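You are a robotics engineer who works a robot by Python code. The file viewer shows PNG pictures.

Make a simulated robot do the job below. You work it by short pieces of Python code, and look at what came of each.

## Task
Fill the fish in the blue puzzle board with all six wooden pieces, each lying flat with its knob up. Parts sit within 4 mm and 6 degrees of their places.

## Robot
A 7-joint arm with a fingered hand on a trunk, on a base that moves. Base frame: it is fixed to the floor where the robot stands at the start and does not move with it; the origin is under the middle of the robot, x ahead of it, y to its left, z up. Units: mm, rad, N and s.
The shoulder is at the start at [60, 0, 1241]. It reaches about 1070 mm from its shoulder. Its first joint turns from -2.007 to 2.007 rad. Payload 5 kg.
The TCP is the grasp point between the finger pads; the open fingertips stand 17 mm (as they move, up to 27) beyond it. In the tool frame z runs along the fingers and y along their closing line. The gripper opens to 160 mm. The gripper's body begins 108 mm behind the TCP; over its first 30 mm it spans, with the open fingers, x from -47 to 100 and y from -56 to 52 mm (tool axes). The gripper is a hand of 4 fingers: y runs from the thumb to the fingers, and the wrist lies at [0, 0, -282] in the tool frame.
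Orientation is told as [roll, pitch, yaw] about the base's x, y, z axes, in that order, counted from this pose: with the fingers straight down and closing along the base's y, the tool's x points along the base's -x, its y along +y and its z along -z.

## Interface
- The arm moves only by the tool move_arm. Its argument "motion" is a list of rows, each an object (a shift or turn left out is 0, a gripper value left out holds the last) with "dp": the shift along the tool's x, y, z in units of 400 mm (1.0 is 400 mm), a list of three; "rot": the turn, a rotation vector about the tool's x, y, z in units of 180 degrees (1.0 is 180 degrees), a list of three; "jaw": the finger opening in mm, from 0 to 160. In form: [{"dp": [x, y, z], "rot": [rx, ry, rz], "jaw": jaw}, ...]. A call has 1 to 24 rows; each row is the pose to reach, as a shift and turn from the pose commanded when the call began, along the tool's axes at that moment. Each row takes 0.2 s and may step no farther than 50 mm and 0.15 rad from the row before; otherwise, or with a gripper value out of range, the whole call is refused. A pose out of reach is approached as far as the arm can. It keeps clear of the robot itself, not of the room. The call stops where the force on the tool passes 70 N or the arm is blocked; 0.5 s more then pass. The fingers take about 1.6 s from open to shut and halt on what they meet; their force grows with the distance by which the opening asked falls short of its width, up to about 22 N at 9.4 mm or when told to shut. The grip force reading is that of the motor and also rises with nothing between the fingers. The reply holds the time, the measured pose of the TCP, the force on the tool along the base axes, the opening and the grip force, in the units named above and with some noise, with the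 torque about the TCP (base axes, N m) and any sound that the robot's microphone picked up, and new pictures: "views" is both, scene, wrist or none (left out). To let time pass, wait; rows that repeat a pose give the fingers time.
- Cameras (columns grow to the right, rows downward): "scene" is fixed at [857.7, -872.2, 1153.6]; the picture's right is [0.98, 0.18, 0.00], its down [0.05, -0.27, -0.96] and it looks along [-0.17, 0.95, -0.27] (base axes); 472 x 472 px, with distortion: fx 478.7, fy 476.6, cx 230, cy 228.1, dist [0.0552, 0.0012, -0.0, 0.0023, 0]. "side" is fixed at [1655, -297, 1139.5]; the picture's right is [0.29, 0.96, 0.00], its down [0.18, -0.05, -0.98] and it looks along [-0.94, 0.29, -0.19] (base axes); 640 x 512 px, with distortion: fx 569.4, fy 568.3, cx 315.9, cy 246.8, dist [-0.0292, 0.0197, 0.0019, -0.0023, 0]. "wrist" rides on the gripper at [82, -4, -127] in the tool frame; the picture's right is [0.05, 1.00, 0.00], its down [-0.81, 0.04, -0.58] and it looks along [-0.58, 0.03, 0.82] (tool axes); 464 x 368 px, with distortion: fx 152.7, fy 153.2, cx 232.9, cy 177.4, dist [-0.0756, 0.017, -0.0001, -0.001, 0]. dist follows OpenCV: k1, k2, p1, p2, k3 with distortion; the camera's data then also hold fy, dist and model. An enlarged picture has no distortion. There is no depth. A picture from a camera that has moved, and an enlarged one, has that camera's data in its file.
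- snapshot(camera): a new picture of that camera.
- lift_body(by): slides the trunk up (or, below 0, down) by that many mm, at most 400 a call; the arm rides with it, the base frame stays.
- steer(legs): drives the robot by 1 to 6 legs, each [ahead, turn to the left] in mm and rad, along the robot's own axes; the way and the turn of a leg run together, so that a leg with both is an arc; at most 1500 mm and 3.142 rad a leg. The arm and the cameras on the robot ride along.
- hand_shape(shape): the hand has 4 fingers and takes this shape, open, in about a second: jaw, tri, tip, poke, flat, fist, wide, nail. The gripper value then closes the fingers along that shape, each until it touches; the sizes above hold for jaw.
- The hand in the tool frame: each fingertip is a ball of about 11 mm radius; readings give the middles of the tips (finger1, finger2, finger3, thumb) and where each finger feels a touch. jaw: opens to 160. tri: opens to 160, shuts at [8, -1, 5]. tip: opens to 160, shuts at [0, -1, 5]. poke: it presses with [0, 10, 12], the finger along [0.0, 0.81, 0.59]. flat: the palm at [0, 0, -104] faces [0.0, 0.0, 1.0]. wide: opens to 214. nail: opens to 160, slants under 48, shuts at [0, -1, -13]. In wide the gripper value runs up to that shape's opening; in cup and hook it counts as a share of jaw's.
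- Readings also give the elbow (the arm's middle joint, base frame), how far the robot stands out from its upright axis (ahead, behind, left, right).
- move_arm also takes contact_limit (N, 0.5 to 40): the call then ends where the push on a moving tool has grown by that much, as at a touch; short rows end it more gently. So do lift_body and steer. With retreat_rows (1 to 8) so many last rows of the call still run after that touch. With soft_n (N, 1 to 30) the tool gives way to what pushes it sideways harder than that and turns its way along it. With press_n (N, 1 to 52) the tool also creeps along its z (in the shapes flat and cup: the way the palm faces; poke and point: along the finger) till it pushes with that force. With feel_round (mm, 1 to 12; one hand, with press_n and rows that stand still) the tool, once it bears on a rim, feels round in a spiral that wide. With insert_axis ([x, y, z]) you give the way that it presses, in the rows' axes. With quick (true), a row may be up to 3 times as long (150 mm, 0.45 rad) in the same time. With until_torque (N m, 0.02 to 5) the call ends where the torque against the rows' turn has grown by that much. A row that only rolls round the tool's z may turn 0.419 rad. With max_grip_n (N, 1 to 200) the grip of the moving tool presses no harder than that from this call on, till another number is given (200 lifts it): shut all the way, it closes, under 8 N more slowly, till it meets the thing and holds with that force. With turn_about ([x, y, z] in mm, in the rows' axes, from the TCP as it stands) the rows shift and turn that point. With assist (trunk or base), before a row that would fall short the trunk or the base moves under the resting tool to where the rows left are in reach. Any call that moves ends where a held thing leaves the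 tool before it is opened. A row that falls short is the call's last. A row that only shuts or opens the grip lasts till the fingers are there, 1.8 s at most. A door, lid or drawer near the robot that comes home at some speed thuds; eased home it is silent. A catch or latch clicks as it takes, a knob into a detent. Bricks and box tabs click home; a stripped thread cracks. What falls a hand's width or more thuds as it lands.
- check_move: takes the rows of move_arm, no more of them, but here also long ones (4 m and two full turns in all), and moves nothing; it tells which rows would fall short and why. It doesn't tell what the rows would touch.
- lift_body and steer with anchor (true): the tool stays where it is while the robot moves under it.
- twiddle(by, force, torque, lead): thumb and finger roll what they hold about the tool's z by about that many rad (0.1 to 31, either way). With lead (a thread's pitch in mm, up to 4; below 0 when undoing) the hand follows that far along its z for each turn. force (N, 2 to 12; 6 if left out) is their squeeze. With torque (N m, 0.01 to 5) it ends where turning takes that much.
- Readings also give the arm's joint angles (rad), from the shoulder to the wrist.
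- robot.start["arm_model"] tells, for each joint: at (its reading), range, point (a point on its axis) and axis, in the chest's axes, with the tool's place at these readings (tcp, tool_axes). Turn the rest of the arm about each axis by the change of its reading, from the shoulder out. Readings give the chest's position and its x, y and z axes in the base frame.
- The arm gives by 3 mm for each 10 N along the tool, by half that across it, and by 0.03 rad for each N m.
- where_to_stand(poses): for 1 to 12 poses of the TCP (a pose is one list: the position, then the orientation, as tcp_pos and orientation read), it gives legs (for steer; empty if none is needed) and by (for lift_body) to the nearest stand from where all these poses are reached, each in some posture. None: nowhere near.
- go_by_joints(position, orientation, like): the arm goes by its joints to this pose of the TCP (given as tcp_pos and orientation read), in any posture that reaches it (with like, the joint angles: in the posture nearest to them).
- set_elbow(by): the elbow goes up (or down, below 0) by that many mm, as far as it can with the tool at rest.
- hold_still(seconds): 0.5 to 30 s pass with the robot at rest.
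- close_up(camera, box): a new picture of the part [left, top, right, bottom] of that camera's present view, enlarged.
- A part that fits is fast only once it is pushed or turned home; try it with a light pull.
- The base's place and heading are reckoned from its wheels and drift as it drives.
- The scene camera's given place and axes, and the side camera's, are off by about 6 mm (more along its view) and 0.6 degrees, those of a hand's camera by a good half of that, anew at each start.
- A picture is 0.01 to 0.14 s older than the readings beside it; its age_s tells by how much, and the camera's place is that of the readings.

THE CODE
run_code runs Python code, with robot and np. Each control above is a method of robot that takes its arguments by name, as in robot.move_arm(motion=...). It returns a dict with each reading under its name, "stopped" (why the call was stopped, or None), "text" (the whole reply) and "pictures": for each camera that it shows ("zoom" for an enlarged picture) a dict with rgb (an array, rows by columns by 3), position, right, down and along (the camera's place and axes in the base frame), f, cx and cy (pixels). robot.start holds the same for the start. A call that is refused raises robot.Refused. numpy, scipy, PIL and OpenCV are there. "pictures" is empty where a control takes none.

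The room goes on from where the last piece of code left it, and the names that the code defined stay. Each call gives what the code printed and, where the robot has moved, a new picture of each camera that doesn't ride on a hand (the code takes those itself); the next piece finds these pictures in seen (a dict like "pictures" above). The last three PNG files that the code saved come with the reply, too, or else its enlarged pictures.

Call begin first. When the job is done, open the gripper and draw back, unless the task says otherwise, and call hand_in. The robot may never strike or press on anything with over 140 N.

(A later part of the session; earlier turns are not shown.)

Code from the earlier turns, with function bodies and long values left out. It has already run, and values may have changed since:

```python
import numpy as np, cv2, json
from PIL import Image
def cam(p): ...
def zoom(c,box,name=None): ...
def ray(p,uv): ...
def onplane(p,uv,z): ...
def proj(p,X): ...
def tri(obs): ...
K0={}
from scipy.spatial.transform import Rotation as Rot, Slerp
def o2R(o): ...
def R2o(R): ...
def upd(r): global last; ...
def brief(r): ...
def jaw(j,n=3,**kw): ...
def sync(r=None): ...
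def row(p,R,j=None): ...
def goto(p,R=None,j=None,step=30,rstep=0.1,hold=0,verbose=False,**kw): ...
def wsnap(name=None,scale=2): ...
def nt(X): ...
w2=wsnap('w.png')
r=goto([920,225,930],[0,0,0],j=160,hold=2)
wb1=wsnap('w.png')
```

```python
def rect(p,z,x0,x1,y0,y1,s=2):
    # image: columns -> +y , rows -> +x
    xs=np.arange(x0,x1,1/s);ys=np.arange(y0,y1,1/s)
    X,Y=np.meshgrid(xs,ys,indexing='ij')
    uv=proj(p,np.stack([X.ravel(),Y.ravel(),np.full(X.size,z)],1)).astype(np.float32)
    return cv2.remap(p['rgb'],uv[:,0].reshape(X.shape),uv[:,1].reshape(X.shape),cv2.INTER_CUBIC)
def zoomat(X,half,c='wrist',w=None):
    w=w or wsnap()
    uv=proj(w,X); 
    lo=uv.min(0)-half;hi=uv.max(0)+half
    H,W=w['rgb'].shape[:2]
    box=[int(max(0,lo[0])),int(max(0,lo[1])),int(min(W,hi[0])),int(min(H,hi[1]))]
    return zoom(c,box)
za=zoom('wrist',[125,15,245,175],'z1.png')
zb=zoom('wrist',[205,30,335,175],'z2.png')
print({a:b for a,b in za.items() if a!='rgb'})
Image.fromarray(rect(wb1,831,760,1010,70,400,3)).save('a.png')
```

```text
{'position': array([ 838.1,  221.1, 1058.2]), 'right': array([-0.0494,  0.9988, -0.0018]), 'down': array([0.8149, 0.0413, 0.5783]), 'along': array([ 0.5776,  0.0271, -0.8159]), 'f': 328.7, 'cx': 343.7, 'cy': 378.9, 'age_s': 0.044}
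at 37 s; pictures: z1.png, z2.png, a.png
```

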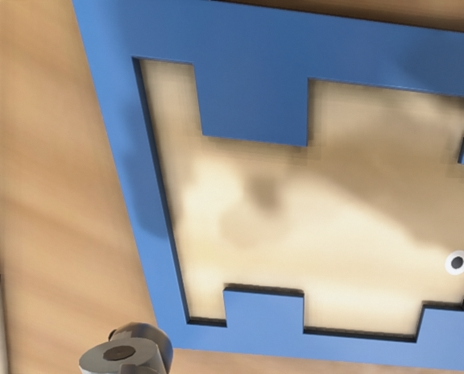

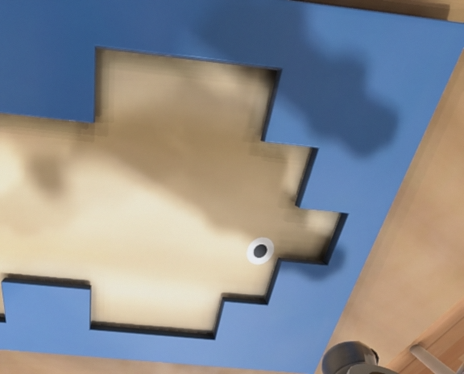

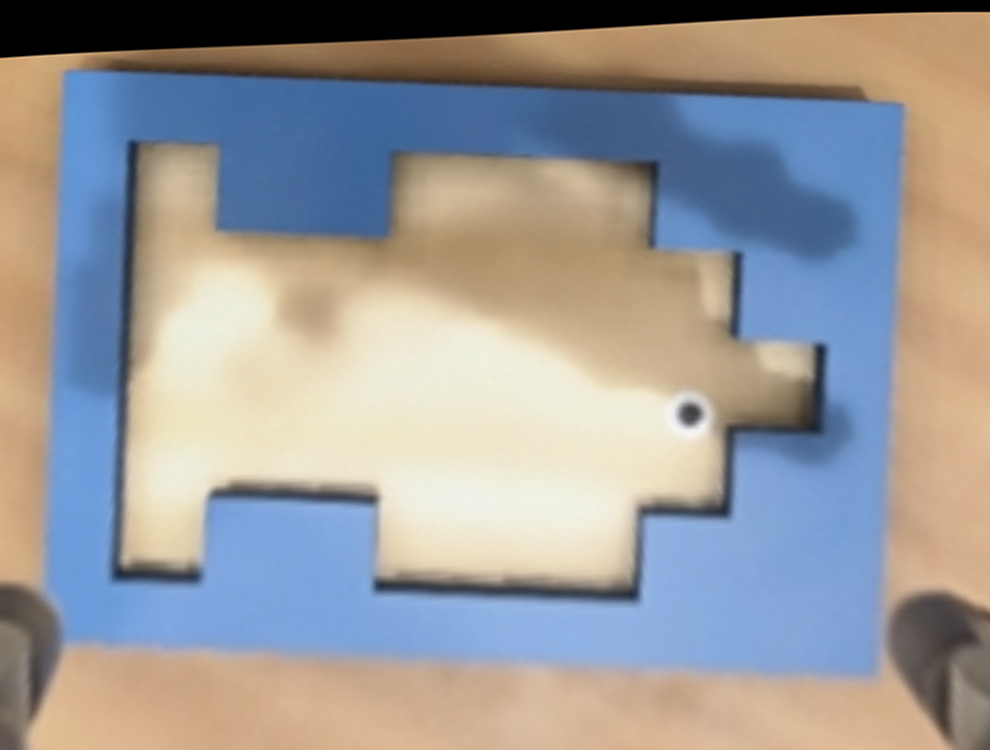

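```python
def grab(points_list,half=12):
    r=upd(robot.hold_still(seconds=0.6))
    w=wsnap()
    zs=[zoomat(np.array(X,float),half,w=w) for X in points_list]
    return {'r':r,'w':w,'zs':zs}
def quad(x0,x1,y0,y1,z): return [[x0,y0,z],[x1,y0,z],[x1,y1,z],[x0,y1,z]]
BQ=[quad(800,885,105,225,831),quad(885,965,105,225,831),quad(800,885,225,350,831),quad(885,965,225,350,831)]
views=[]
C=np.array([883,228.])
for yaw,z,off in ((0,905,25),(0.8,905,25),(1.35,905,20),(-0.8,905,25),(-1.57,905,20),(-2.35,905,25),(-3.14,905,25),(-3.9,905,25)):
    d=np.array([np.cos(yaw),np.sin(yaw)])
    if yaw==-0.8: goto([*C,905],[0,0,0],j=160)
    r=goto([*(C+off*d),z],[0,0,yaw],j=160); brief(r); print(r['joint angles'])
    views.append(grab(BQ,5))
Image.fromarray(np.vstack([np.hstack([rect(v['w'],831,770,1000,80,390,1) for v in views[i:i+4]]) for i in (0,4)])).save('a.png')
Image.fromarray(np.vstack([np.hstack([z['rgb'] for z in views[4]['zs'][i:i+2]]) for i in (0,2)])).save('b.png')
```

```text
t 37.6 stop None tcp [908.8, 230.0, 906.9] [-0.003, -0.003, -0.006] F [-0.6, 0.2, -0.2] gap 160.1 grip 0.0
[-0.527, 0.845, 0.342, 1.375, -0.623, 1.141, -1.415]
t 40.2 stop None tcp [900.3, 246.3, 904.9] [-0.004, -0.004, 0.801] F [0.4, -0.4, -0.1] gap 160.1 grip 0.1
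[-0.459, 0.864, 0.492, 1.395, -0.764, 1.157, -2.114]
t 42.4 stop None tcp [888.1, 246.5, 904.9] [-0.001, 0.0, 1.354] F [0.1, -0.4, -0.2] gap 160.1 grip 0.1
[-0.4, 0.869, 0.588, 1.438, -0.852, 1.168, -2.604]
t 48.2 stop None tcp [900.3, 209.4, 906.3] [-0.001, -0.003, -0.802] F [-0.4, -0.1, 0.2] gap 160.1 grip 0.0
[-0.593, 0.796, 0.185, 1.429, -0.461, 1.087, -0.716]
t 50.8 stop None tcp [882.6, 208.7, 905.4] [-0.001, -0.002, -1.576] F [0.3, -0.2, -0.1] gap 160.1 grip 0.0
[-0.707, 0.749, 0.021, 1.503, -0.3, 1.042, -0.016]
t 53.4 stop None tcp [866.5, 210.3, 905.4] [0.006, 0.005, -2.351] F [0.3, 0.5, 0.8] gap 160.1 grip 0.1
[-0.841, 0.714, -0.157, 1.58, -0.133, 0.997, 0.677]
t 56.0 stop None tcp [857.2, 227.3, 906.4] [0.002, 0.001, 3.138] F [0.0, 1.1, 0.2] gap 160.1 grip 0.1
[-1.009, 0.735, -0.347, 1.587, 0.026, 1.021, 1.377]
t 58.6 stop None tcp [865.4, 244.5, 906.4] [-0.003, 0.004, 2.378] F [-0.6, 0.0, -0.4] gap 160.1 grip 0.1
[-1.166, 0.805, -0.555, 1.539, 0.194, 1.094, 2.016]
at 59 s; pictures: scene, side, a.png, b.png
```

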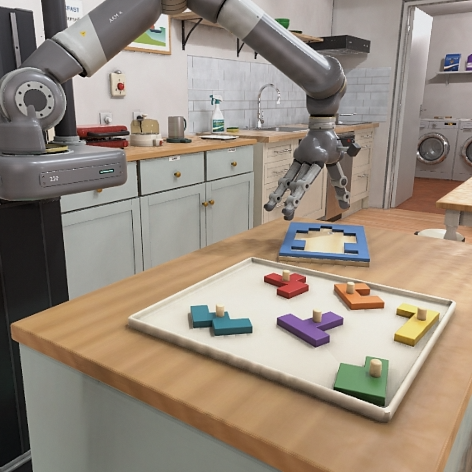

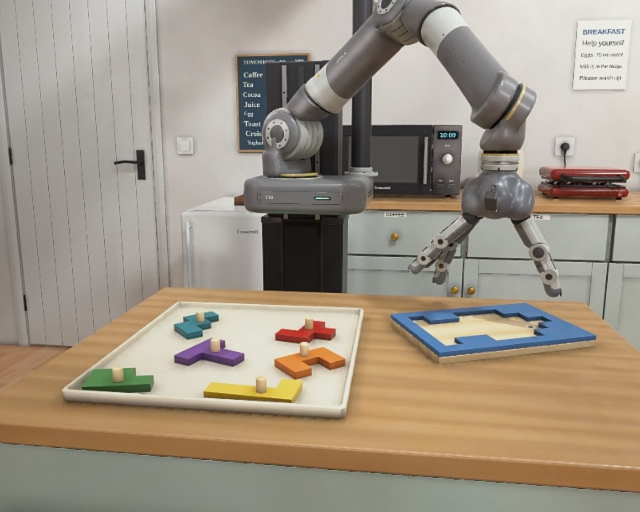

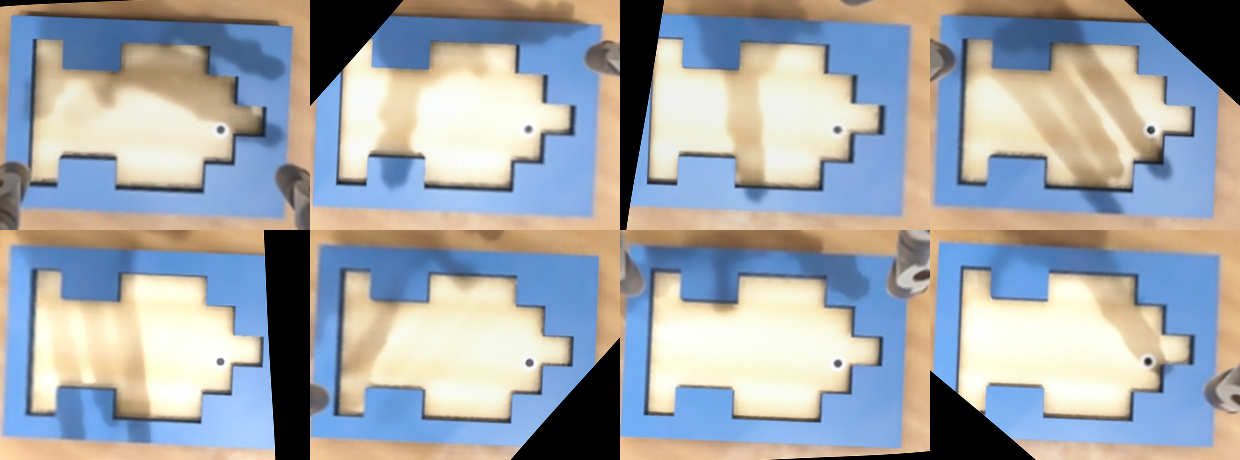

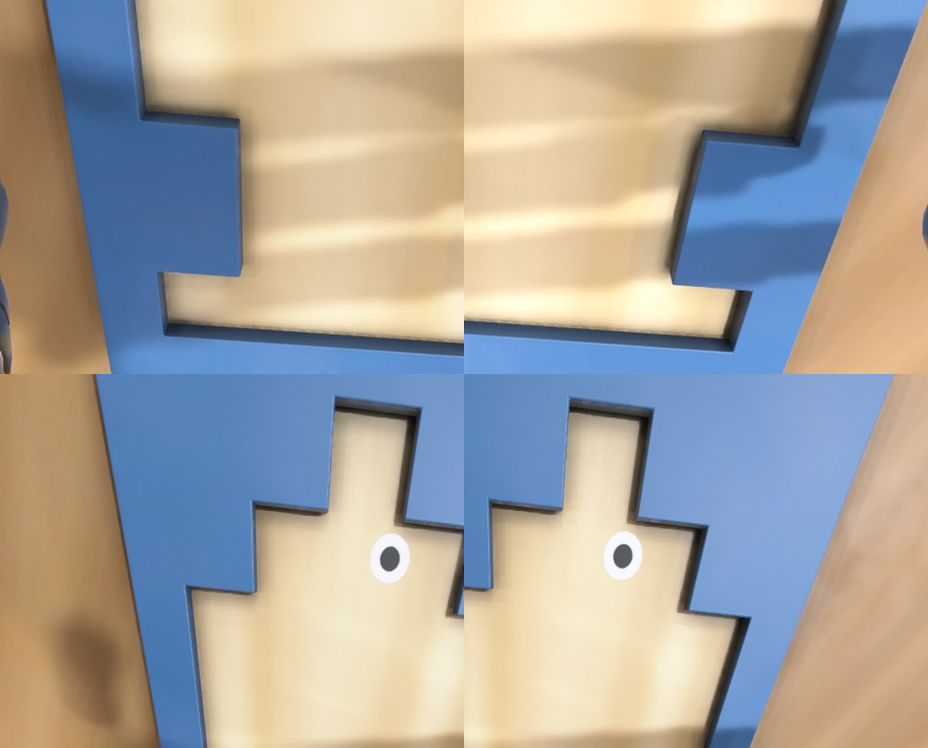

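```python
from scipy.optimize import least_squares
from scipy.ndimage import gaussian_filter1d, map_coordinates
def corr(p,cc):
    Rc=np.stack([p['right'],p['down'],p['along']],1)
    U,_,Vt=np.linalg.svd(Rc);Rc=U@Vt
    R2=Rc@Rot.from_rotvec(cc[3:6]).as_matrix()
    q=dict(p);q['position']=np.array(p['position'])+Rc@cc[:3];q['right'],q['down'],q['along']=R2.T
    return q
def R2d(a): return np.array([[np.cos(a),-np.sin(a)],[np.sin(a),np.cos(a)]])
def outline(cells):
    # ccw polygon (cell-corner coords) of a set of cells
    cs=set(cells);E={}
    for i,j in cs:
        if (i,j-1) not in cs:E[(i,j)]=(i+1,j)
        if (i+1,j) not in cs:E[(i+1,j)]=(i+1,j+1)
        if (i,j+1) not in cs:E[(i+1,j+1)]=(i,j+1)
        if (i-1,j) not in cs:E[(i,j+1)]=(i,j)
    s=min(E);P=[s]
    while E[P[-1]]!=s:P.append(E[P[-1]])
    P=np.array(P,float);k=[i for i in range(len(P)) if not np.allclose(P[i]-P[i-1],P[(i+1)%len(P)]-P[i])]
    return P[k]
def offset(P,g):
    Q=[]
    for i in range(len(P)):
        a=P[i]-P[i-1];b=P[(i+1)%len(P)]-P[i];a=a/np.linalg.norm(a);b=b/np.linalg.norm(b)
        Q.append(P[i]+g*(np.array([a[1],-a[0]])+np.array([b[1],-b[0]])))
    return np.array(Q)
FISH=[(i,j) for j,h in enumerate([5,3,3,5,5,5,3,1]) for i in range(2-h//2,3+h//2)]
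FO=outline(FISH)
def board_edges(b):
    x,y,a,z,c,g,mx,my=b
    inner=offset((FO-[2.5,4])*c,g)[::-1]   # material on the left
    outer=np.array([[-mx,-my],[mx,-my],[mx,my],[-mx,my]])
    E=[]
    for Pn in (inner,outer):
        W=Pn@R2d(a).T+[x,y]
        E+=[(W[i],W[(i+1)%len(W)]) for i in range(len(W))]
    return E
def measure(p,E,z,rng,depth=8,ds=3,skip=3,minwall=2.5,thr=6):
    # returns list of (edge index,u,v); material is on the left of each edge
    img=p['rgb'].astype(np.float32);H,W=img.shape[:2];out=[]
    s=np.arange(-rng-1,rng+1.001,0.1)
    for k,(A,B) in enumerate(E):
        L=np.linalg.norm(B-A);t=(B-A)/L;n=np.array([t[1],-t[0]])
        for l in np.arange(skip,L-skip+1e-6,ds):
            M=A+t*l
            dcam=(np.array(p['position'][:2])-M)@n; h=p['position'][2]-z
            uv0=proj(p,[[*M,z],[*(M+n),z],[*(M+t),z]]);tt=uv0[2]-uv0[0];tt/=np.linalg.norm(tt);ppm=abs(np.cross(np.append(uv0[1]-uv0[0],0),np.append(tt,0))[2])
            wall=dcam*depth/(h+depth)*ppm
            if -0.3<wall<minwall: continue
            X=M[None,None]+s[:,None,None]*n+np.linspace(-1,1,5)[None,:,None]*t
            uv=proj(p,np.concatenate([X.reshape(-1,2),np.full((X.size//2,1),z)],1))
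            if uv.min()<2 or uv[:,0].max()>W-3 or uv[:,1].max()>H-3: continue
            pr=cv2.remap(img,uv[:,0].astype(np.float32).reshape(len(s),5),uv[:,1].astype(np.float32).reshape(len(s),5),cv2.INTER_CUBIC).mean(1)
            g=np.linalg.norm(gaussian_filter1d(pr,max(1,7/ppm),axis=0,order=1,mode='nearest'),axis=1)*10/ppm
            pk=[i for i in range(10,len(s)-10) if g[i]>=g[i-1] and g[i]>g[i+1] and g[i]>max(thr,0.3*g.max())]
            if not pk: continue
            i=pk[0]
            out.append((k,*proj(p,[[*(M+n*s[i]),z]])[0],wall>0))
    return np.array(out,float).reshape(-1,4)
def eres(p,E,z,m):
    if len(m)==0: return np.zeros(0)
    X=onplane(p,m[:,1:3],z)[:,:2];k=m[:,0].astype(int)
    A=np.array([e[0] for e in E])[k];B=np.array([e[1] for e in E])[k];t=(B-A)/np.linalg.norm(B-A,axis=1,keepdims=True)
    return (X-A)[:,0]*t[:,1]-(X-A)[:,1]*t[:,0]
b=np.array([884,228,-0.035,831,28.3,1,95,139.]);cc=np.zeros(6)
for rng in (6,3,2):
    E=board_edges(b)
    obs=[(vi,z,measure(corr(z,cc),E,b[3],rng)) for vi,v in enumerate(views) for z in v['zs']]
    def fun(x):
        E=board_edges(x[:8])
        return np.concatenate([eres(corr(z,x[8:]),E,x[3],m) for _,z,m in obs]+[x[8:11]/3*1,x[11:]/0.006*1])
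    s=least_squares(fun,np.r_[b,cc],loss='soft_l1',f_scale=0.4,x_scale=[1,1,.01,1,.2,1,1,1,1,1,1,.005,.005,.005])
    b,cc=s.x[:8],s.x[8:]
    print(rng,np.round(s.x,4),len(s.fun),np.median(abs(s.fun)),np.std(s.fun))
```

```text
6 [ 8.849381e+02  2.265990e+02 -5.850000e-02  8.827333e+02  2.277010e+01
  7.654000e-01  7.526110e+01  1.097561e+02  1.778000e-01  1.313610e+01
  8.218000e-01 -4.800000e-03 -1.040000e-02  1.400000e-02] 3947 0.38756763521915616 1.1776805536793675
3 [ 8.853976e+02  2.259845e+02 -4.220000e-02  8.484042e+02  2.737810e+01
  6.416000e-01  8.994110e+01  1.311048e+02 -2.117000e-01  3.909100e+00
 -1.107400e+00 -2.700000e-03 -4.600000e-03 -1.400000e-03] 3225 0.3085064724596561 0.5645966291697296
2 [ 8.854106e+02  2.259582e+02 -4.190000e-02  8.462655e+02  2.771010e+01
  6.463000e-01  9.099730e+01  1.325728e+02 -2.729000e-01  3.375900e+00
 -1.550900e+00 -2.800000e-03 -4.200000e-03 -1.700000e-03] 4008 0.31360221401534516 0.4984892621265357
at 59 s; pictures: none, as the robot has not moved
```

```python
for p,o in (([860,228,975],[0,0,-3.14]),([790,228,900],[0,0,-3.14]),([883,300,900],[0,0,-1.57]),([883,130,920],[0,0,-1.57]),([883,200,990],[0,0,-1.57]),([960,228,900],[0,0,0]),([830,228,885],[0,0,0]),([900,228,990],[0,0,0])):
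    r=goto(p,o,j=160); brief(r)
    views.append(grab(BQ,5))
b=np.array([884,228,-0.04,831,28.6,1,95,139.]);cc=np.zeros(6)
for rng in (6,3,2):
    E=board_edges(b)
    obs=[(vi,z,measure(corr(z,cc),E,b[3],rng)) for vi,v in enumerate(views) for z in v['zs']]
    def fun(x):
        E=board_edges(x[:8])
        return np.concatenate([eres(corr(z,x[8:]),E,x[3],m)*200/(corr(z,x[8:])['position'][2]-x[3]) for _,z,m in obs]+[x[8:11]/3*2,x[11:]/0.006*2])
    s=least_squares(fun,np.r_[b,cc],loss='soft_l1',f_scale=0.4,x_scale=[1,1,.01,1,.2,1,1,1,1,1,1,.005,.005,.005])
    b,cc=s.x[:8],s.x[8:]
    np.set_printoptions(suppress=True,linewidth=160)
    print(rng,np.round(s.x,4),len(s.fun),np.median(abs(s.fun)),np.std(s.fun))
```

```text
t 61.2 stop None tcp [860.4, 227.6, 975.7] [0.0, 0.006, -3.142] F [0.6, -0.3, -0.4] gap 160.1 grip 0.1
t 62.9 stop None tcp [790.3, 226.1, 901.0] [0.0, 0.007, 3.141] F [-0.2, 0.4, -0.2] gap 160.1 grip 0.1
t 67.2 stop None tcp [881.9, 301.3, 900.3] [0.004, -0.003, -1.572] F [0.4, -0.5, 0.6] gap 160.1 grip 0.0
t 69.4 stop None tcp [880.4, 129.8, 921.4] [0.004, -0.001, -1.574] F [-0.3, 0.7, -0.6] gap 160.1 grip 0.0
t 71.2 stop None tcp [884.6, 201.0, 990.4] [0.003, -0.006, -1.573] F [0.0, 0.1, 0.2] gap 160.1 grip 0.1
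t 75.4 stop None tcp [959.9, 226.3, 900.6] [-0.004, 0.002, 0.004] F [-0.8, -0.6, 0.3] gap 160.1 grip 0.0
t 77.4 stop None tcp [831.2, 228.4, 886.3] [-0.003, -0.002, 0.001] F [-0.1, -0.3, 0.4] gap 160.1 grip 0.1
t 79.4 stop None tcp [901.0, 229.1, 989.4] [-0.004, 0.002, 0.002] F [0.3, 0.2, -0.4] gap 160.1 grip 0.0
6 [885.4455 226.269   -0.0391 850.6285  28.0881   0.648   92.3458 134.6     -0.7549   6.4673  -8.0533  -0.0055  -0.0012  -0.0029] 7286 0.35391724708336897 1.952519293696365
3 [885.404  226.1638  -0.0385 848.1314  27.9893   0.6303  91.8238 133.8772  -0.8318   4.9336  -4.8191  -0.004   -0.0009  -0.0035] 7549 0.30473017594686347 0.5812206280494829
2 [885.3983 226.1602  -0.0383 847.7821  27.9894   0.6366  91.8063 133.8711  -0.8217   4.7302  -4.5138  -0.004   -0.0009  -0.0036] 7652 0.3098665448846249 0.5368094483414603
at 80 s; pictures: scene, side, 174_zoom.png, 175_zoom.png, 176_zoom.png
```

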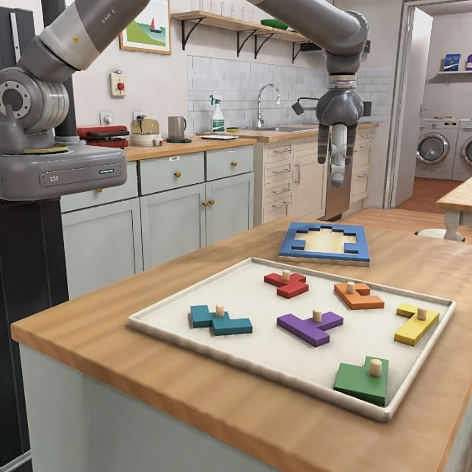

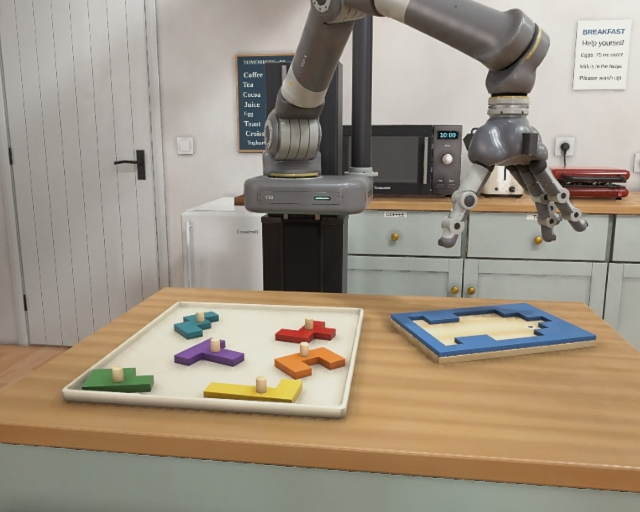

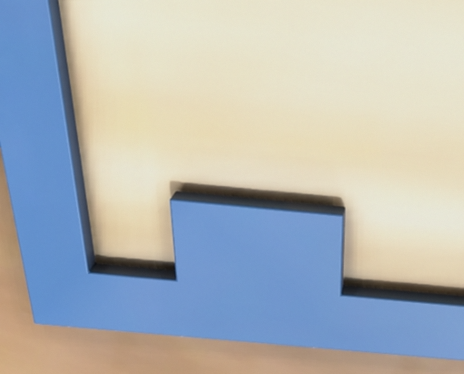

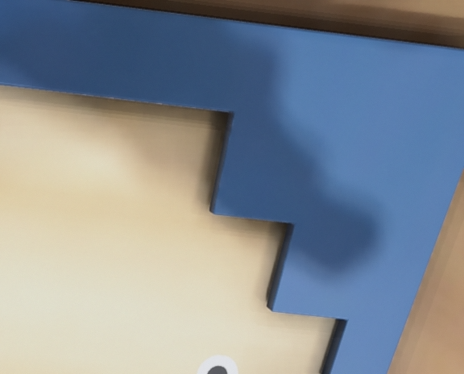

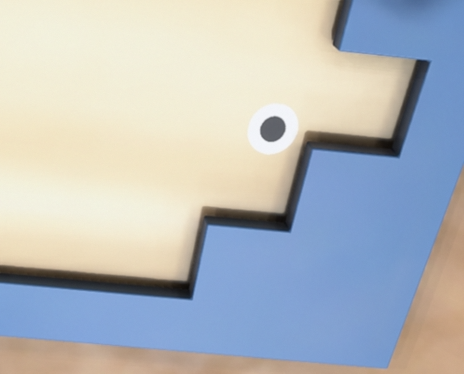

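```python
for p,o in (([860,228,930],[0,0.35,0]),([900,228,930],[0,-0.3,0]),([900,190,950],[0.35,0,0]),([900,266,950],[-0.35,0,0])):
    r=goto(p,o,j=160); brief(r)
    views.append(grab([[q[:2]+[840] for q in Q] for Q in BQ],5))
goto([900,228,960],[0,0,0])
b=np.array([885.4,226.2,-0.0383,841.4,28,.64,91.8,133.9]);cc=np.array([-0.8,1.0,0.7,-0.004,-0.0009,-0.0036])
for rng in (4,2,1.5):
    E=board_edges(b)
    obs=[(vi,z,measure(corr(z,cc),E,b[3],rng)) for vi,v in enumerate(views) for z in v['zs']]
    s=least_squares(fun,np.r_[b,cc],loss='soft_l1',f_scale=0.4,x_scale=[1,1,.01,1,.2,1,1,1,1,1,1,.005,.005,.005])
    b,cc=s.x[:8],s.x[8:]
    print(rng,np.round(s.x,4),len(s.fun),np.median(abs(s.fun)),np.std(s.fun))
for vi,v in enumerate(views):
    ob=[(z,m) for i,z,m in obs if i==vi]
    def f2(x):
        bb=b.copy();bb[:4]+=x;E=board_edges(bb)
        return np.concatenate([eres(corr(z,cc),E,bb[3],m) for z,m in ob])
    s2=least_squares(f2,np.zeros(4),loss='soft_l1',f_scale=0.3,x_scale=[1,1,.01,1])
    print(vi,v['r']['tcp_pos'],v['r']['orientation'],np.round(s2.x,4),len(s2.fun),round(np.median(abs(s2.fun)),2))
allr=np.concatenate([eres(corr(z,cc),E,b[3],m) for _,z,m in obs]);allm=np.concatenate([m for _,z,m in obs])
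for nm,sel in (('inner wall',(allm[:,0]<len(FO))&(allm[:,3]>0)),('inner nowall',(allm[:,0]<len(FO))&(allm[:,3]==0)),('outer wall',(allm[:,0]>=len(FO))&(allm[:,3]>0)),('outer nowall',(allm[:,0]>=len(FO))&(allm[:,3]==0))): print(nm,sel.sum(),np.median(allr[sel]))
```

```text
t 81.2 stop None tcp [859.9, 228.8, 931.1] [-0.003, 0.347, -0.006] F [-1.6, 0.8, -0.1] gap 160.1 grip 0.1
t 83.7 stop None tcp [899.6, 227.4, 930.9] [-0.005, -0.303, 0.004] F [0.2, 0.5, 0.5] gap 160.1 grip 0.0
t 85.8 stop None tcp [898.5, 190.0, 949.8] [0.347, -0.006, 0.001] F [0.0, 1.2, 0.1] gap 160.1 grip 0.2
t 88.3 stop None tcp [899.0, 264.9, 948.5] [-0.35, -0.004, 0.001] F [0.3, 0.2, -0.4] gap 160.1 grip 0.1
4 [885.4961 226.1879  -0.0393 838.6144  28.0337   0.6155  91.9915 134.0599  -0.6069  -0.5219   2.6051  -0.0039  -0.002   -0.0035] 9203 0.3254205671462711 0.7162957350539615
2 [885.478  226.1824  -0.0392 838.5218  28.0294   0.6283  91.9665 134.044   -0.621   -0.6057   2.6902  -0.0039  -0.002   -0.0034] 9496 0.32090327597908963 0.5964333967715699
1.5 [885.4451 226.1869  -0.0394 838.2714  28.0254   0.6374  91.9407 134.0202  -0.636   -0.8131   2.9234  -0.0041  -0.0021  -0.0032] 9502 0.32051040282552895 0.5808467375431836
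0 [909.1, 230.0, 907.1] [-0.003, -0.005, -0.004] [ 0.8468  0.3378  0.0014 -0.0391] 418 0.07
1 [900.4, 246.0, 904.8] [-0.006, -0.003, 0.798] [-0.0306 -0.5228 -0.0007  0.4496] 571 0.08
2 [887.8, 246.9, 905.2] [-0.001, 0.0, 1.352] [ 0.0172  0.0351 -0.0001 -0.5316] 508 0.06
3 [900.2, 209.1, 906.2] [0.001, -0.003, -0.797] [-0.3637 -0.2966  0.0007 -0.6247] 615 0.13
4 [882.6, 208.7, 905.3] [-0.001, -0.002, -1.575] [-0.1525 -0.6122 -0.     -0.3429] 484 0.1
5 [866.6, 210.5, 905.5] [0.006, 0.005, -2.35] [ 0.1338 -0.5398 -0.      0.5152] 550 0.1
6 [857.7, 227.6, 906.2] [0.002, 0.002, 3.142] [ 0.4756 -0.5453 -0.0013 -0.6986] 431 0.12
7 [865.5, 244.6, 906.3] [-0.004, 0.004, 2.383] [-0.0692  0.0034  0.      0.5478] 543 0.08
8 [860.4, 227.5, 975.4] [0.0, 0.005, 3.139] [-0.4297  0.5324 -0.0011  0.0906] 421 0.12
9 [790.5, 226.1, 901.1] [-0.001, 0.006, 3.14] [ 0.5581  0.2214 -0.0002  0.3446] 465 0.11
10 [881.8, 301.4, 900.4] [0.004, -0.003, -1.574] [-0.3359  0.0473  0.0008 -0.0312] 474 0.1
11 [880.4, 129.9, 921.3] [0.004, -0.003, -1.574] [0.1812 0.4649 0.0014 0.522 ] 421 0.08
12 [884.7, 200.5, 990.3] [0.002, -0.005, -1.572] [ 0.357   0.381  -0.0013  0.1065] 450 0.06
13 [960.3, 226.5, 900.1] [-0.004, 0.002, 0.002] [-0.9187 -0.571  -0.0007 -1.0089] 391 0.06
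14 [831.2, 228.5, 886.3] [-0.004, 0.002, 0.002] [-0.0754  0.53    0.0012  0.0249] 520 0.1
15 [900.6, 229.1, 989.4] [-0.004, 0.002, 0.002] [-0.1836 -0.3027 -0.0001 -0.0546] 433 0.1
16 [860.4, 229.0, 931.0] [-0.003, 0.347, -0.006] [ 0.1442  0.2419 -0.0004 -0.499 ] 446 0.09
17 [899.5, 227.3, 930.7] [-0.005, -0.303, 0.004] [ 1.0645  0.2677 -0.0012  0.5457] 441 0.05
18 [899.1, 188.4, 950.4] [0.347, -0.006, 0.001] [ 0.8024 -0.8451  0.      0.9182] 445 0.1
19 [898.8, 265.0, 948.6] [-0.35, -0.004, 0.003] [-0.0988  0.193   0.0002 -0.4987] 469 0.08
inner wall 4645 0.02645524582460318
inner nowall 1026 -0.0006863221760438631
outer wall 90 0.015673601762769884
outer nowall 3735 -0.023272150671438396
at 90 s; pictures: scene, side, 203_zoom.png, 204_zoom.png, 205_zoom.png
```

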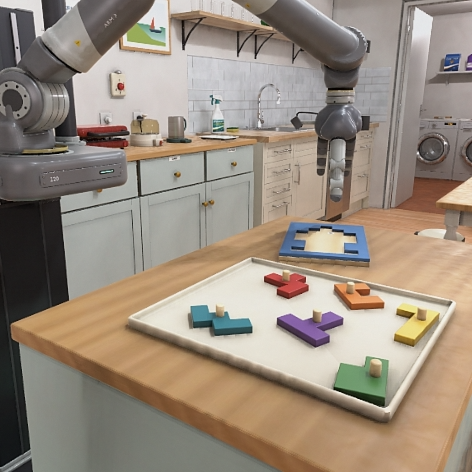

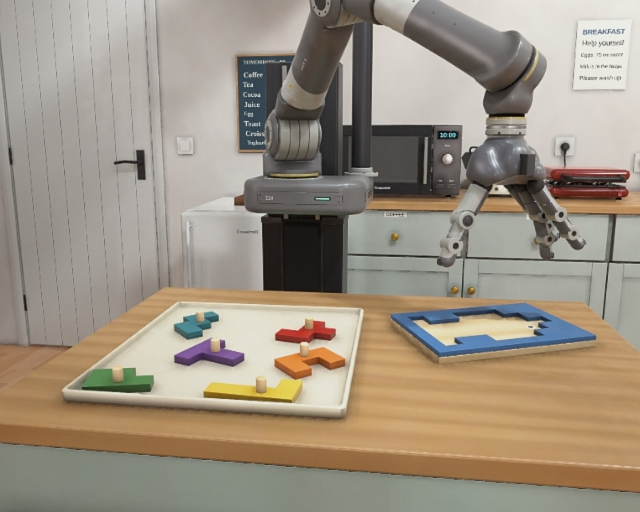

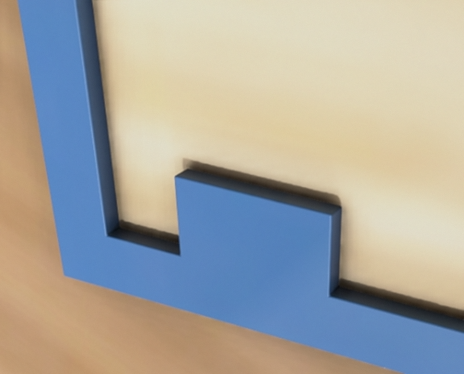

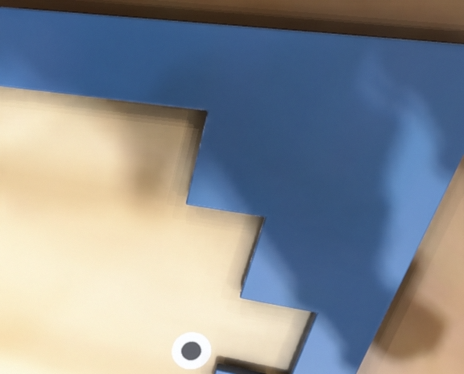

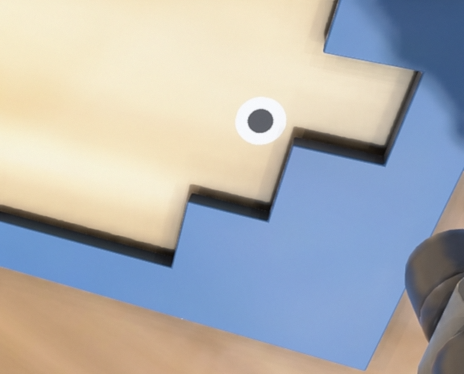

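```python
b0=b.copy()
tviews=[]
KP={k:np.array([v[0],v[1],829.]) for k,v in K0.items()}
def pq(k,h=55): x,y,z=KP[k]; return quad(x-h,x+h,y-h,y+h,z)
for p,o,ks in (([900,-90,950],[0,0,-0.44],['red','orange','yellow','purple']),([880,-230,950],[0,0,-0.44],['teal','purple','green','yellow'])):
    r=goto(p,o,j=160); brief(r)
    v=grab([pq(k) for k in ks],3); v['ks']=ks; tviews.append(v)
Image.fromarray(np.hstack([rect(corr(v['w'],cc),829,640,1100,-420,40,1.5) for v in tviews])).save('a.png')
Image.fromarray(np.vstack([np.hstack([z['rgb'] for z in v['zs']]) for v in tviews])).save('b.png')
```

```text
t 93.1 stop None tcp [899.9, -89.4, 951.3] [0.0, -0.002, -0.436] F [-0.4, -0.3, -0.1] gap 160.1 grip 0.1
t 95.6 stop None tcp [880.7, -228.9, 950.7] [-0.002, -0.002, -0.444] F [0.5, -1.1, -0.7] gap 160.1 grip 0.0
at 96 s; pictures: scene, side, a.png, b.png
```

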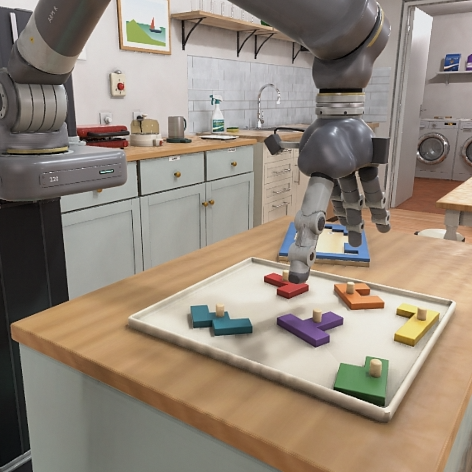

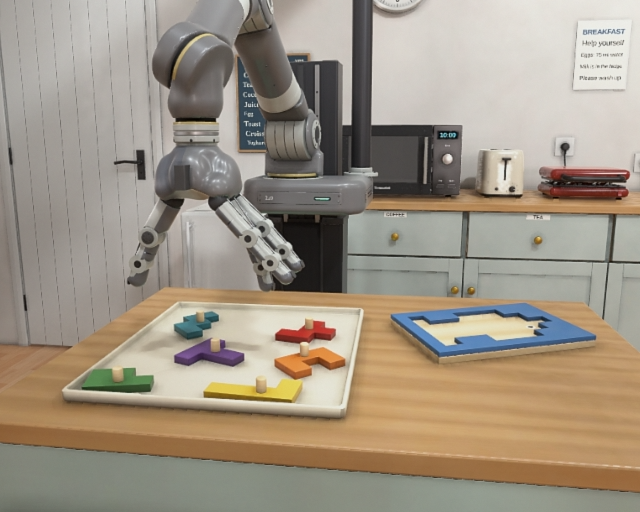

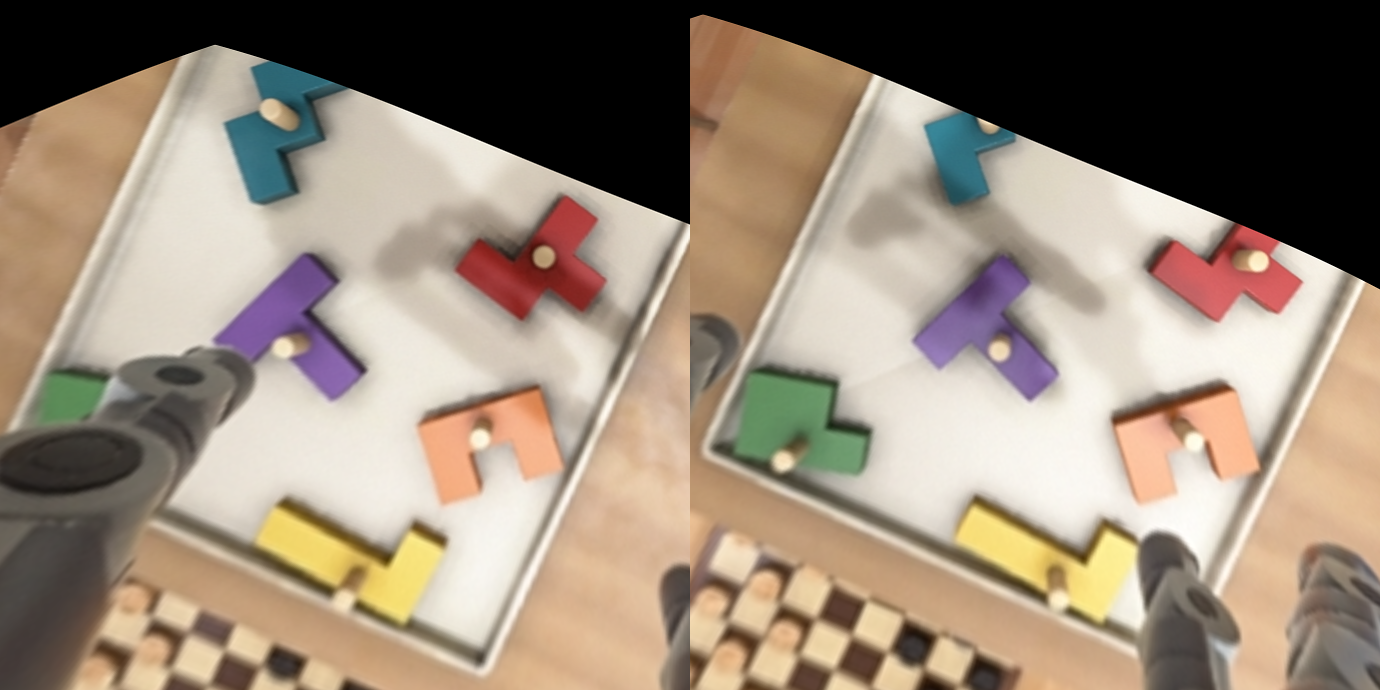

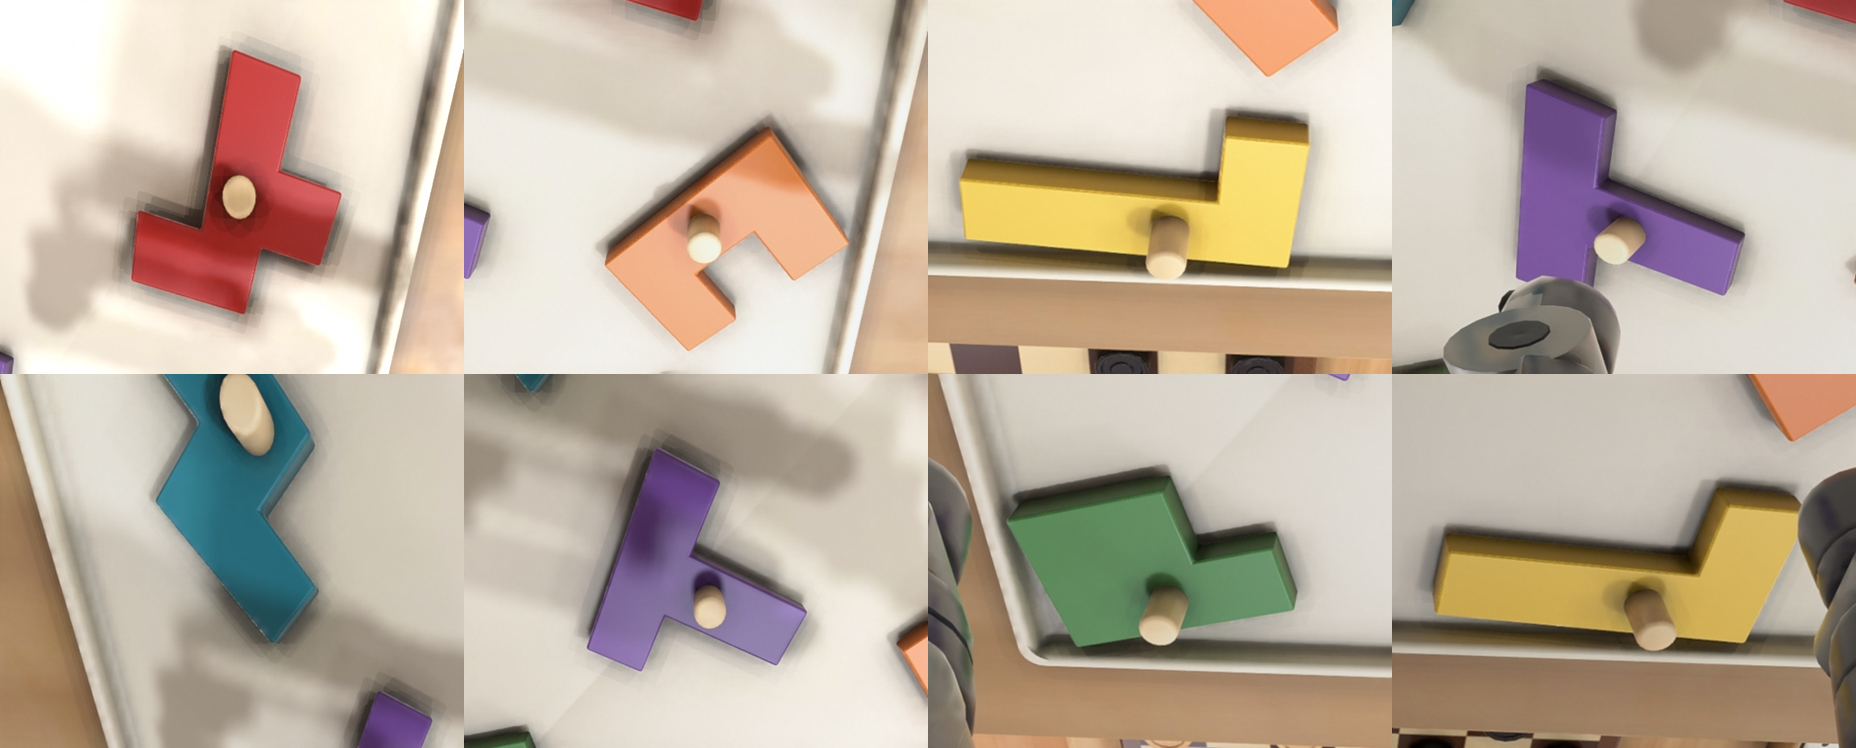

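```python
PC={'red':([(0,0),(1,0),(2,0),(1,1),(2,-1)],(1,0),-0.62),
'orange':([(0,0),(0,1),(0,2),(1,0),(1,2)],(0,1),0.29),
'yellow':([(0,0),(0,1),(0,2),(0,3),(-1,3)],(0,2),-0.485),
'purple':([(0,0),(1,0),(2,0),(1,1),(1,2)],(1,1),-0.80),
'green':([(0,0),(0,1),(1,0),(1,1),(1,2)],(1,1),-0.137),
'teal':([(2,0),(1,0),(1,1),(0,1),(0,2)],(1,1),0.36)}
CELLS={k:[(i-v[1][0],j-v[1][1]) for i,j in v[0]] for k,v in PC.items()}
def rotc(cs,q):
    for _ in range(q): cs=[(-j,i) for i,j in cs]
    return cs
sols=[]
def solve(free,left,acc):
    if not left: sols.append(dict(acc));return
    c=min(free)
    for k in left:
        for q in range(4):
            cs=rotc(CELLS[k],q);m=min(cs);o=(c[0]-m[0],c[1]-m[1])
            S_={(i+o[0],j+o[1]) for i,j in cs}
            if S_<=free: solve(free-S_,[a for a in left if a!=k],acc+[(k,(q,o))])
solve(set(FISH),list(CELLS),[])
print(len(sols))
for so in sols:
    G=[['. ']*8 for _ in range(5)]
    for k,(q,o) in so.items():
        for i,j in rotc(CELLS[k],q): G[i+o[0]][j+o[1]]=(k[0].upper() if (i,j)==(0,0) else k[0])+' '
    print(so);print('\n'.join(''.join(g) for g in G))
def ppoly(k,g=-0.6): return offset((outline(CELLS[k])-0.5)*28,g)
def piece_edges(k,x,g=-0.6):
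    W=ppoly(k,g)@R2d(x[2]).T+x[:2]
    return [(W[i],W[(i+1)%len(W)]) for i in range(len(W))]
def draw(p,E,z,img=None,col=(0,255,0),sc=1):
    img=cv2.resize(p['rgb'],None,fx=sc,fy=sc,interpolation=cv2.INTER_CUBIC) if img is None else img
    for A,B in E:
        uv=(proj(p,[[*A,z],[*B,z]])+0.5)*sc-0.5
        if abs(uv).max()<1e4: cv2.line(img,tuple((uv[0]*16).astype(int).tolist()),tuple((uv[1]*16).astype(int).tolist()),col,1,cv2.LINE_AA,4)
    return img
def px2w(c,r): return np.array([640+r/1.5,-420+c/1.5])
PP={'red':[*px2w(543,257),-0.62],'orange':[*px2w(486,428),0.29],'yellow':[*px2w(357,572),-0.485],'purple':[*px2w(305,342),-0.8],'green':[*px2w(804-690,443),-0.137],'teal':[*px2w(293,122),0.36]}
PP={k:np.array(v) for k,v in PP.items()}
Image.fromarray(np.vstack([np.hstack([draw(corr(z,cc),piece_edges(k,PP[k]),829) for z,k in zip(v['zs'],v['ks'])]) for v in tviews])).save('b.png')
```

```text
1
{'teal': (1, (1, 1)), 'green': (2, (0, 4)), 'yellow': (1, (2, 3)), 'red': (0, (2, 6)), 'purple': (0, (3, 1)), 'orange': (1, (3, 4))}
t . . g G g . . 
t T y y g g r . 
p t t Y o o R r 
p P p y O r r . 
p . . y o o . .
at 96 s; pictures: b.png
```

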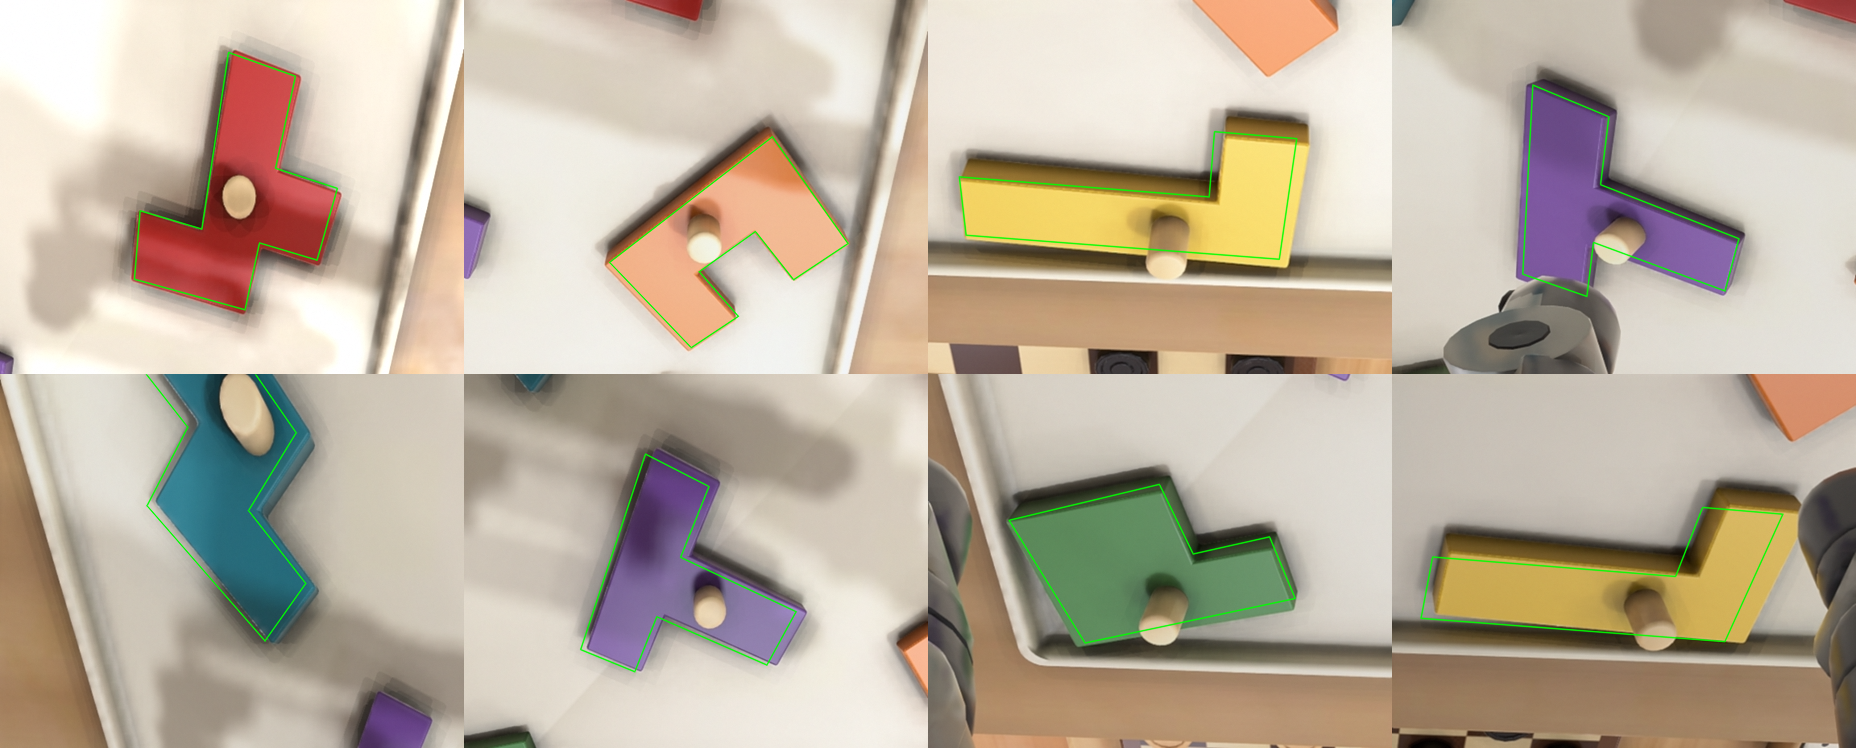

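```python
for k in KP: KP[k]=np.r_[PP[k][:2],833.]
for p,o,ks in (([760,-230,920],[0,0,-0.44],['teal','purple']),([790,-100,920],[0,0,-0.44],['red','orange','teal']),([780,-130,930],[0,0,-2.0],['red','teal','purple']),([900,-160,930],[0,0,-2.0],['orange','purple','yellow','green']),([900,-170,930],[0,0,-3.5],['orange','purple','yellow','green','teal','red'])):
    r=goto(p,o,j=160); brief(r)
    v=grab([pq(k) for k in ks],3); v['ks']=ks; tviews.append(v)
KS=list(PP)
zp,gp=833.,-0.6
for rng in (6,3,2,1.5):
    ob=[(k,corr(z,cc),measure(corr(z,cc),piece_edges(k,PP[k],gp),zp,rng,depth=12,ds=2)) for v in tviews for z,k in zip(v['zs'],v['ks'])]
    def f3(x):
        return np.concatenate([eres(z,piece_edges(k,x[3*KS.index(k):3*KS.index(k)+3],x[-1]),x[-2],m)*200/(z['position'][2]-x[-2]) for k,z,m in ob])
    s=least_squares(f3,np.r_[np.concatenate([PP[k] for k in KS]),zp,gp],loss='soft_l1',f_scale=0.3,x_scale=[1,1,.02]*6+[1,1])
    for i,k in enumerate(KS): PP[k]=s.x[3*i:3*i+3]
    zp,gp=s.x[-2:];print(zp,gp,np.median(abs(s.fun)))
print(PP)
for k,z,m in ob:
    if len(m)<20: continue
    s2=least_squares(lambda x:eres(z,piece_edges(k,PP[k]+x[:3],x[3]),zp,m),[0,0,0,gp],loss='soft_l1',f_scale=0.2,x_scale=[1,1,.02,1])
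    print(k,np.round(s2.x,3),len(m),round(np.median(abs(s2.fun)),2))
ims=[draw(z,piece_edges(k,PP[k],gp),zp) for k,z,m in ob[8:24]]
Image.fromarray(np.vstack([np.hstack(ims[i:i+4]) for i in (0,4,8,12)])).save('b.png')
```

```text
t 98.3 stop None tcp [758.4, -230.8, 919.8] [-0.002, -0.002, -0.444] F [-0.2, -1.0, 0.8] gap 160.1 grip 0.0
t 100.4 stop None tcp [788.0, -99.8, 921.4] [-0.003, -0.002, -0.444] F [0.5, -0.5, 0.0] gap 160.1 grip 0.0
t 104.5 stop None tcp [779.7, -130.4, 931.6] [0.002, -0.005, -2.001] F [-0.2, 0.0, -0.9] gap 160.1 grip 0.0
t 106.6 stop None tcp [898.3, -159.3, 929.5] [0.003, -0.004, -1.999] F [0.1, 0.2, 0.1] gap 160.1 grip 0.1
t 110.7 stop None tcp [898.5, -170.8, 929.5] [0.002, 0.003, 2.779] F [0.9, -1.1, 0.6] gap 160.1 grip 0.1
836.5357117794126 -1.1084409933915678 0.4302925815791071
836.6428770618182 -1.132459749604332 0.40389572635899884
836.6606354820345 -1.1318666646267619 0.3889390946618192
836.6921981894632 -1.1528716993124442 0.35192292487128374
{'red': array([812.77184293, -57.52935506,  -0.64456137]), 'orange': array([921.36254774, -96.28401561,   0.29364562]), 'yellow': array([1017.75664431, -177.0177268 ,   -0.50452093]), 'purple': array([ 867.14063186, -213.77638652,   -0.80636631]), 'green': array([ 933.90913933, -343.01643719,   -0.18161348]), 'teal': array([ 723.8914148 , -220.52870419,    0.33614721])}
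red [ 0.222 -0.262 -0.003 -0.748] 116 0.11
orange [ 0.894  0.25   0.002 -1.142] 143 0.09
yellow [ 1.423 -0.752  0.005 -0.555] 92 0.09
purple [-0.001 -0.829 -0.001 -1.096] 129 0.18
teal [ 0.991  0.767 -0.004 -1.148] 64 0.09
purple [-0.26   1.154  0.002 -1.222] 131 0.25
green [ 0.027  0.73   0.003 -1.258] 113 0.09
yellow [-0.667  0.61  -0.001 -1.128] 140 0.06
teal [-0.217  0.886 -0.006 -1.025] 118 0.1
purple [ 0.074  0.37  -0.002 -1.163] 79 0.05
red [-0.076  0.256 -0.002 -1.224] 140 0.21
orange [-0.185 -0.035  0.001 -1.135] 142 0.13
teal [-0.312 -0.138 -0.004 -1.078] 121 0.12
red [ 0.237  0.324  0.    -1.17 ] 128 0.14
teal [-0.074 -0.449 -0.006 -1.175] 138 0.09
purple [ 0.036 -0.211 -0.001 -1.115] 135 0.1
orange [ 0.22   0.793  0.002 -0.754] 118 0.26
purple [-0.289  0.415  0.001 -1.2  ] 134 0.16
yellow [ 0.018 -0.054 -0.002 -0.95 ] 142 0.06
green [ 0.063  0.153 -0.005 -1.09 ] 94 0.11
orange [-0.309 -0.733  0.002 -1.007] 128 0.09
purple [-0.266 -0.639 -0.001 -1.166] 142 0.21
yellow [-0.266 -0.641  0.004 -1.152] 144 0.15
green [ 0.014 -0.909 -0.003 -0.942] 82 0.12
teal [ 0.501 -0.946 -0.001 -1.221] 107 0.09
red [-0.292 -0.647  0.001 -1.285] 120 0.13
at 111 s; pictures: scene, side, b.png
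```

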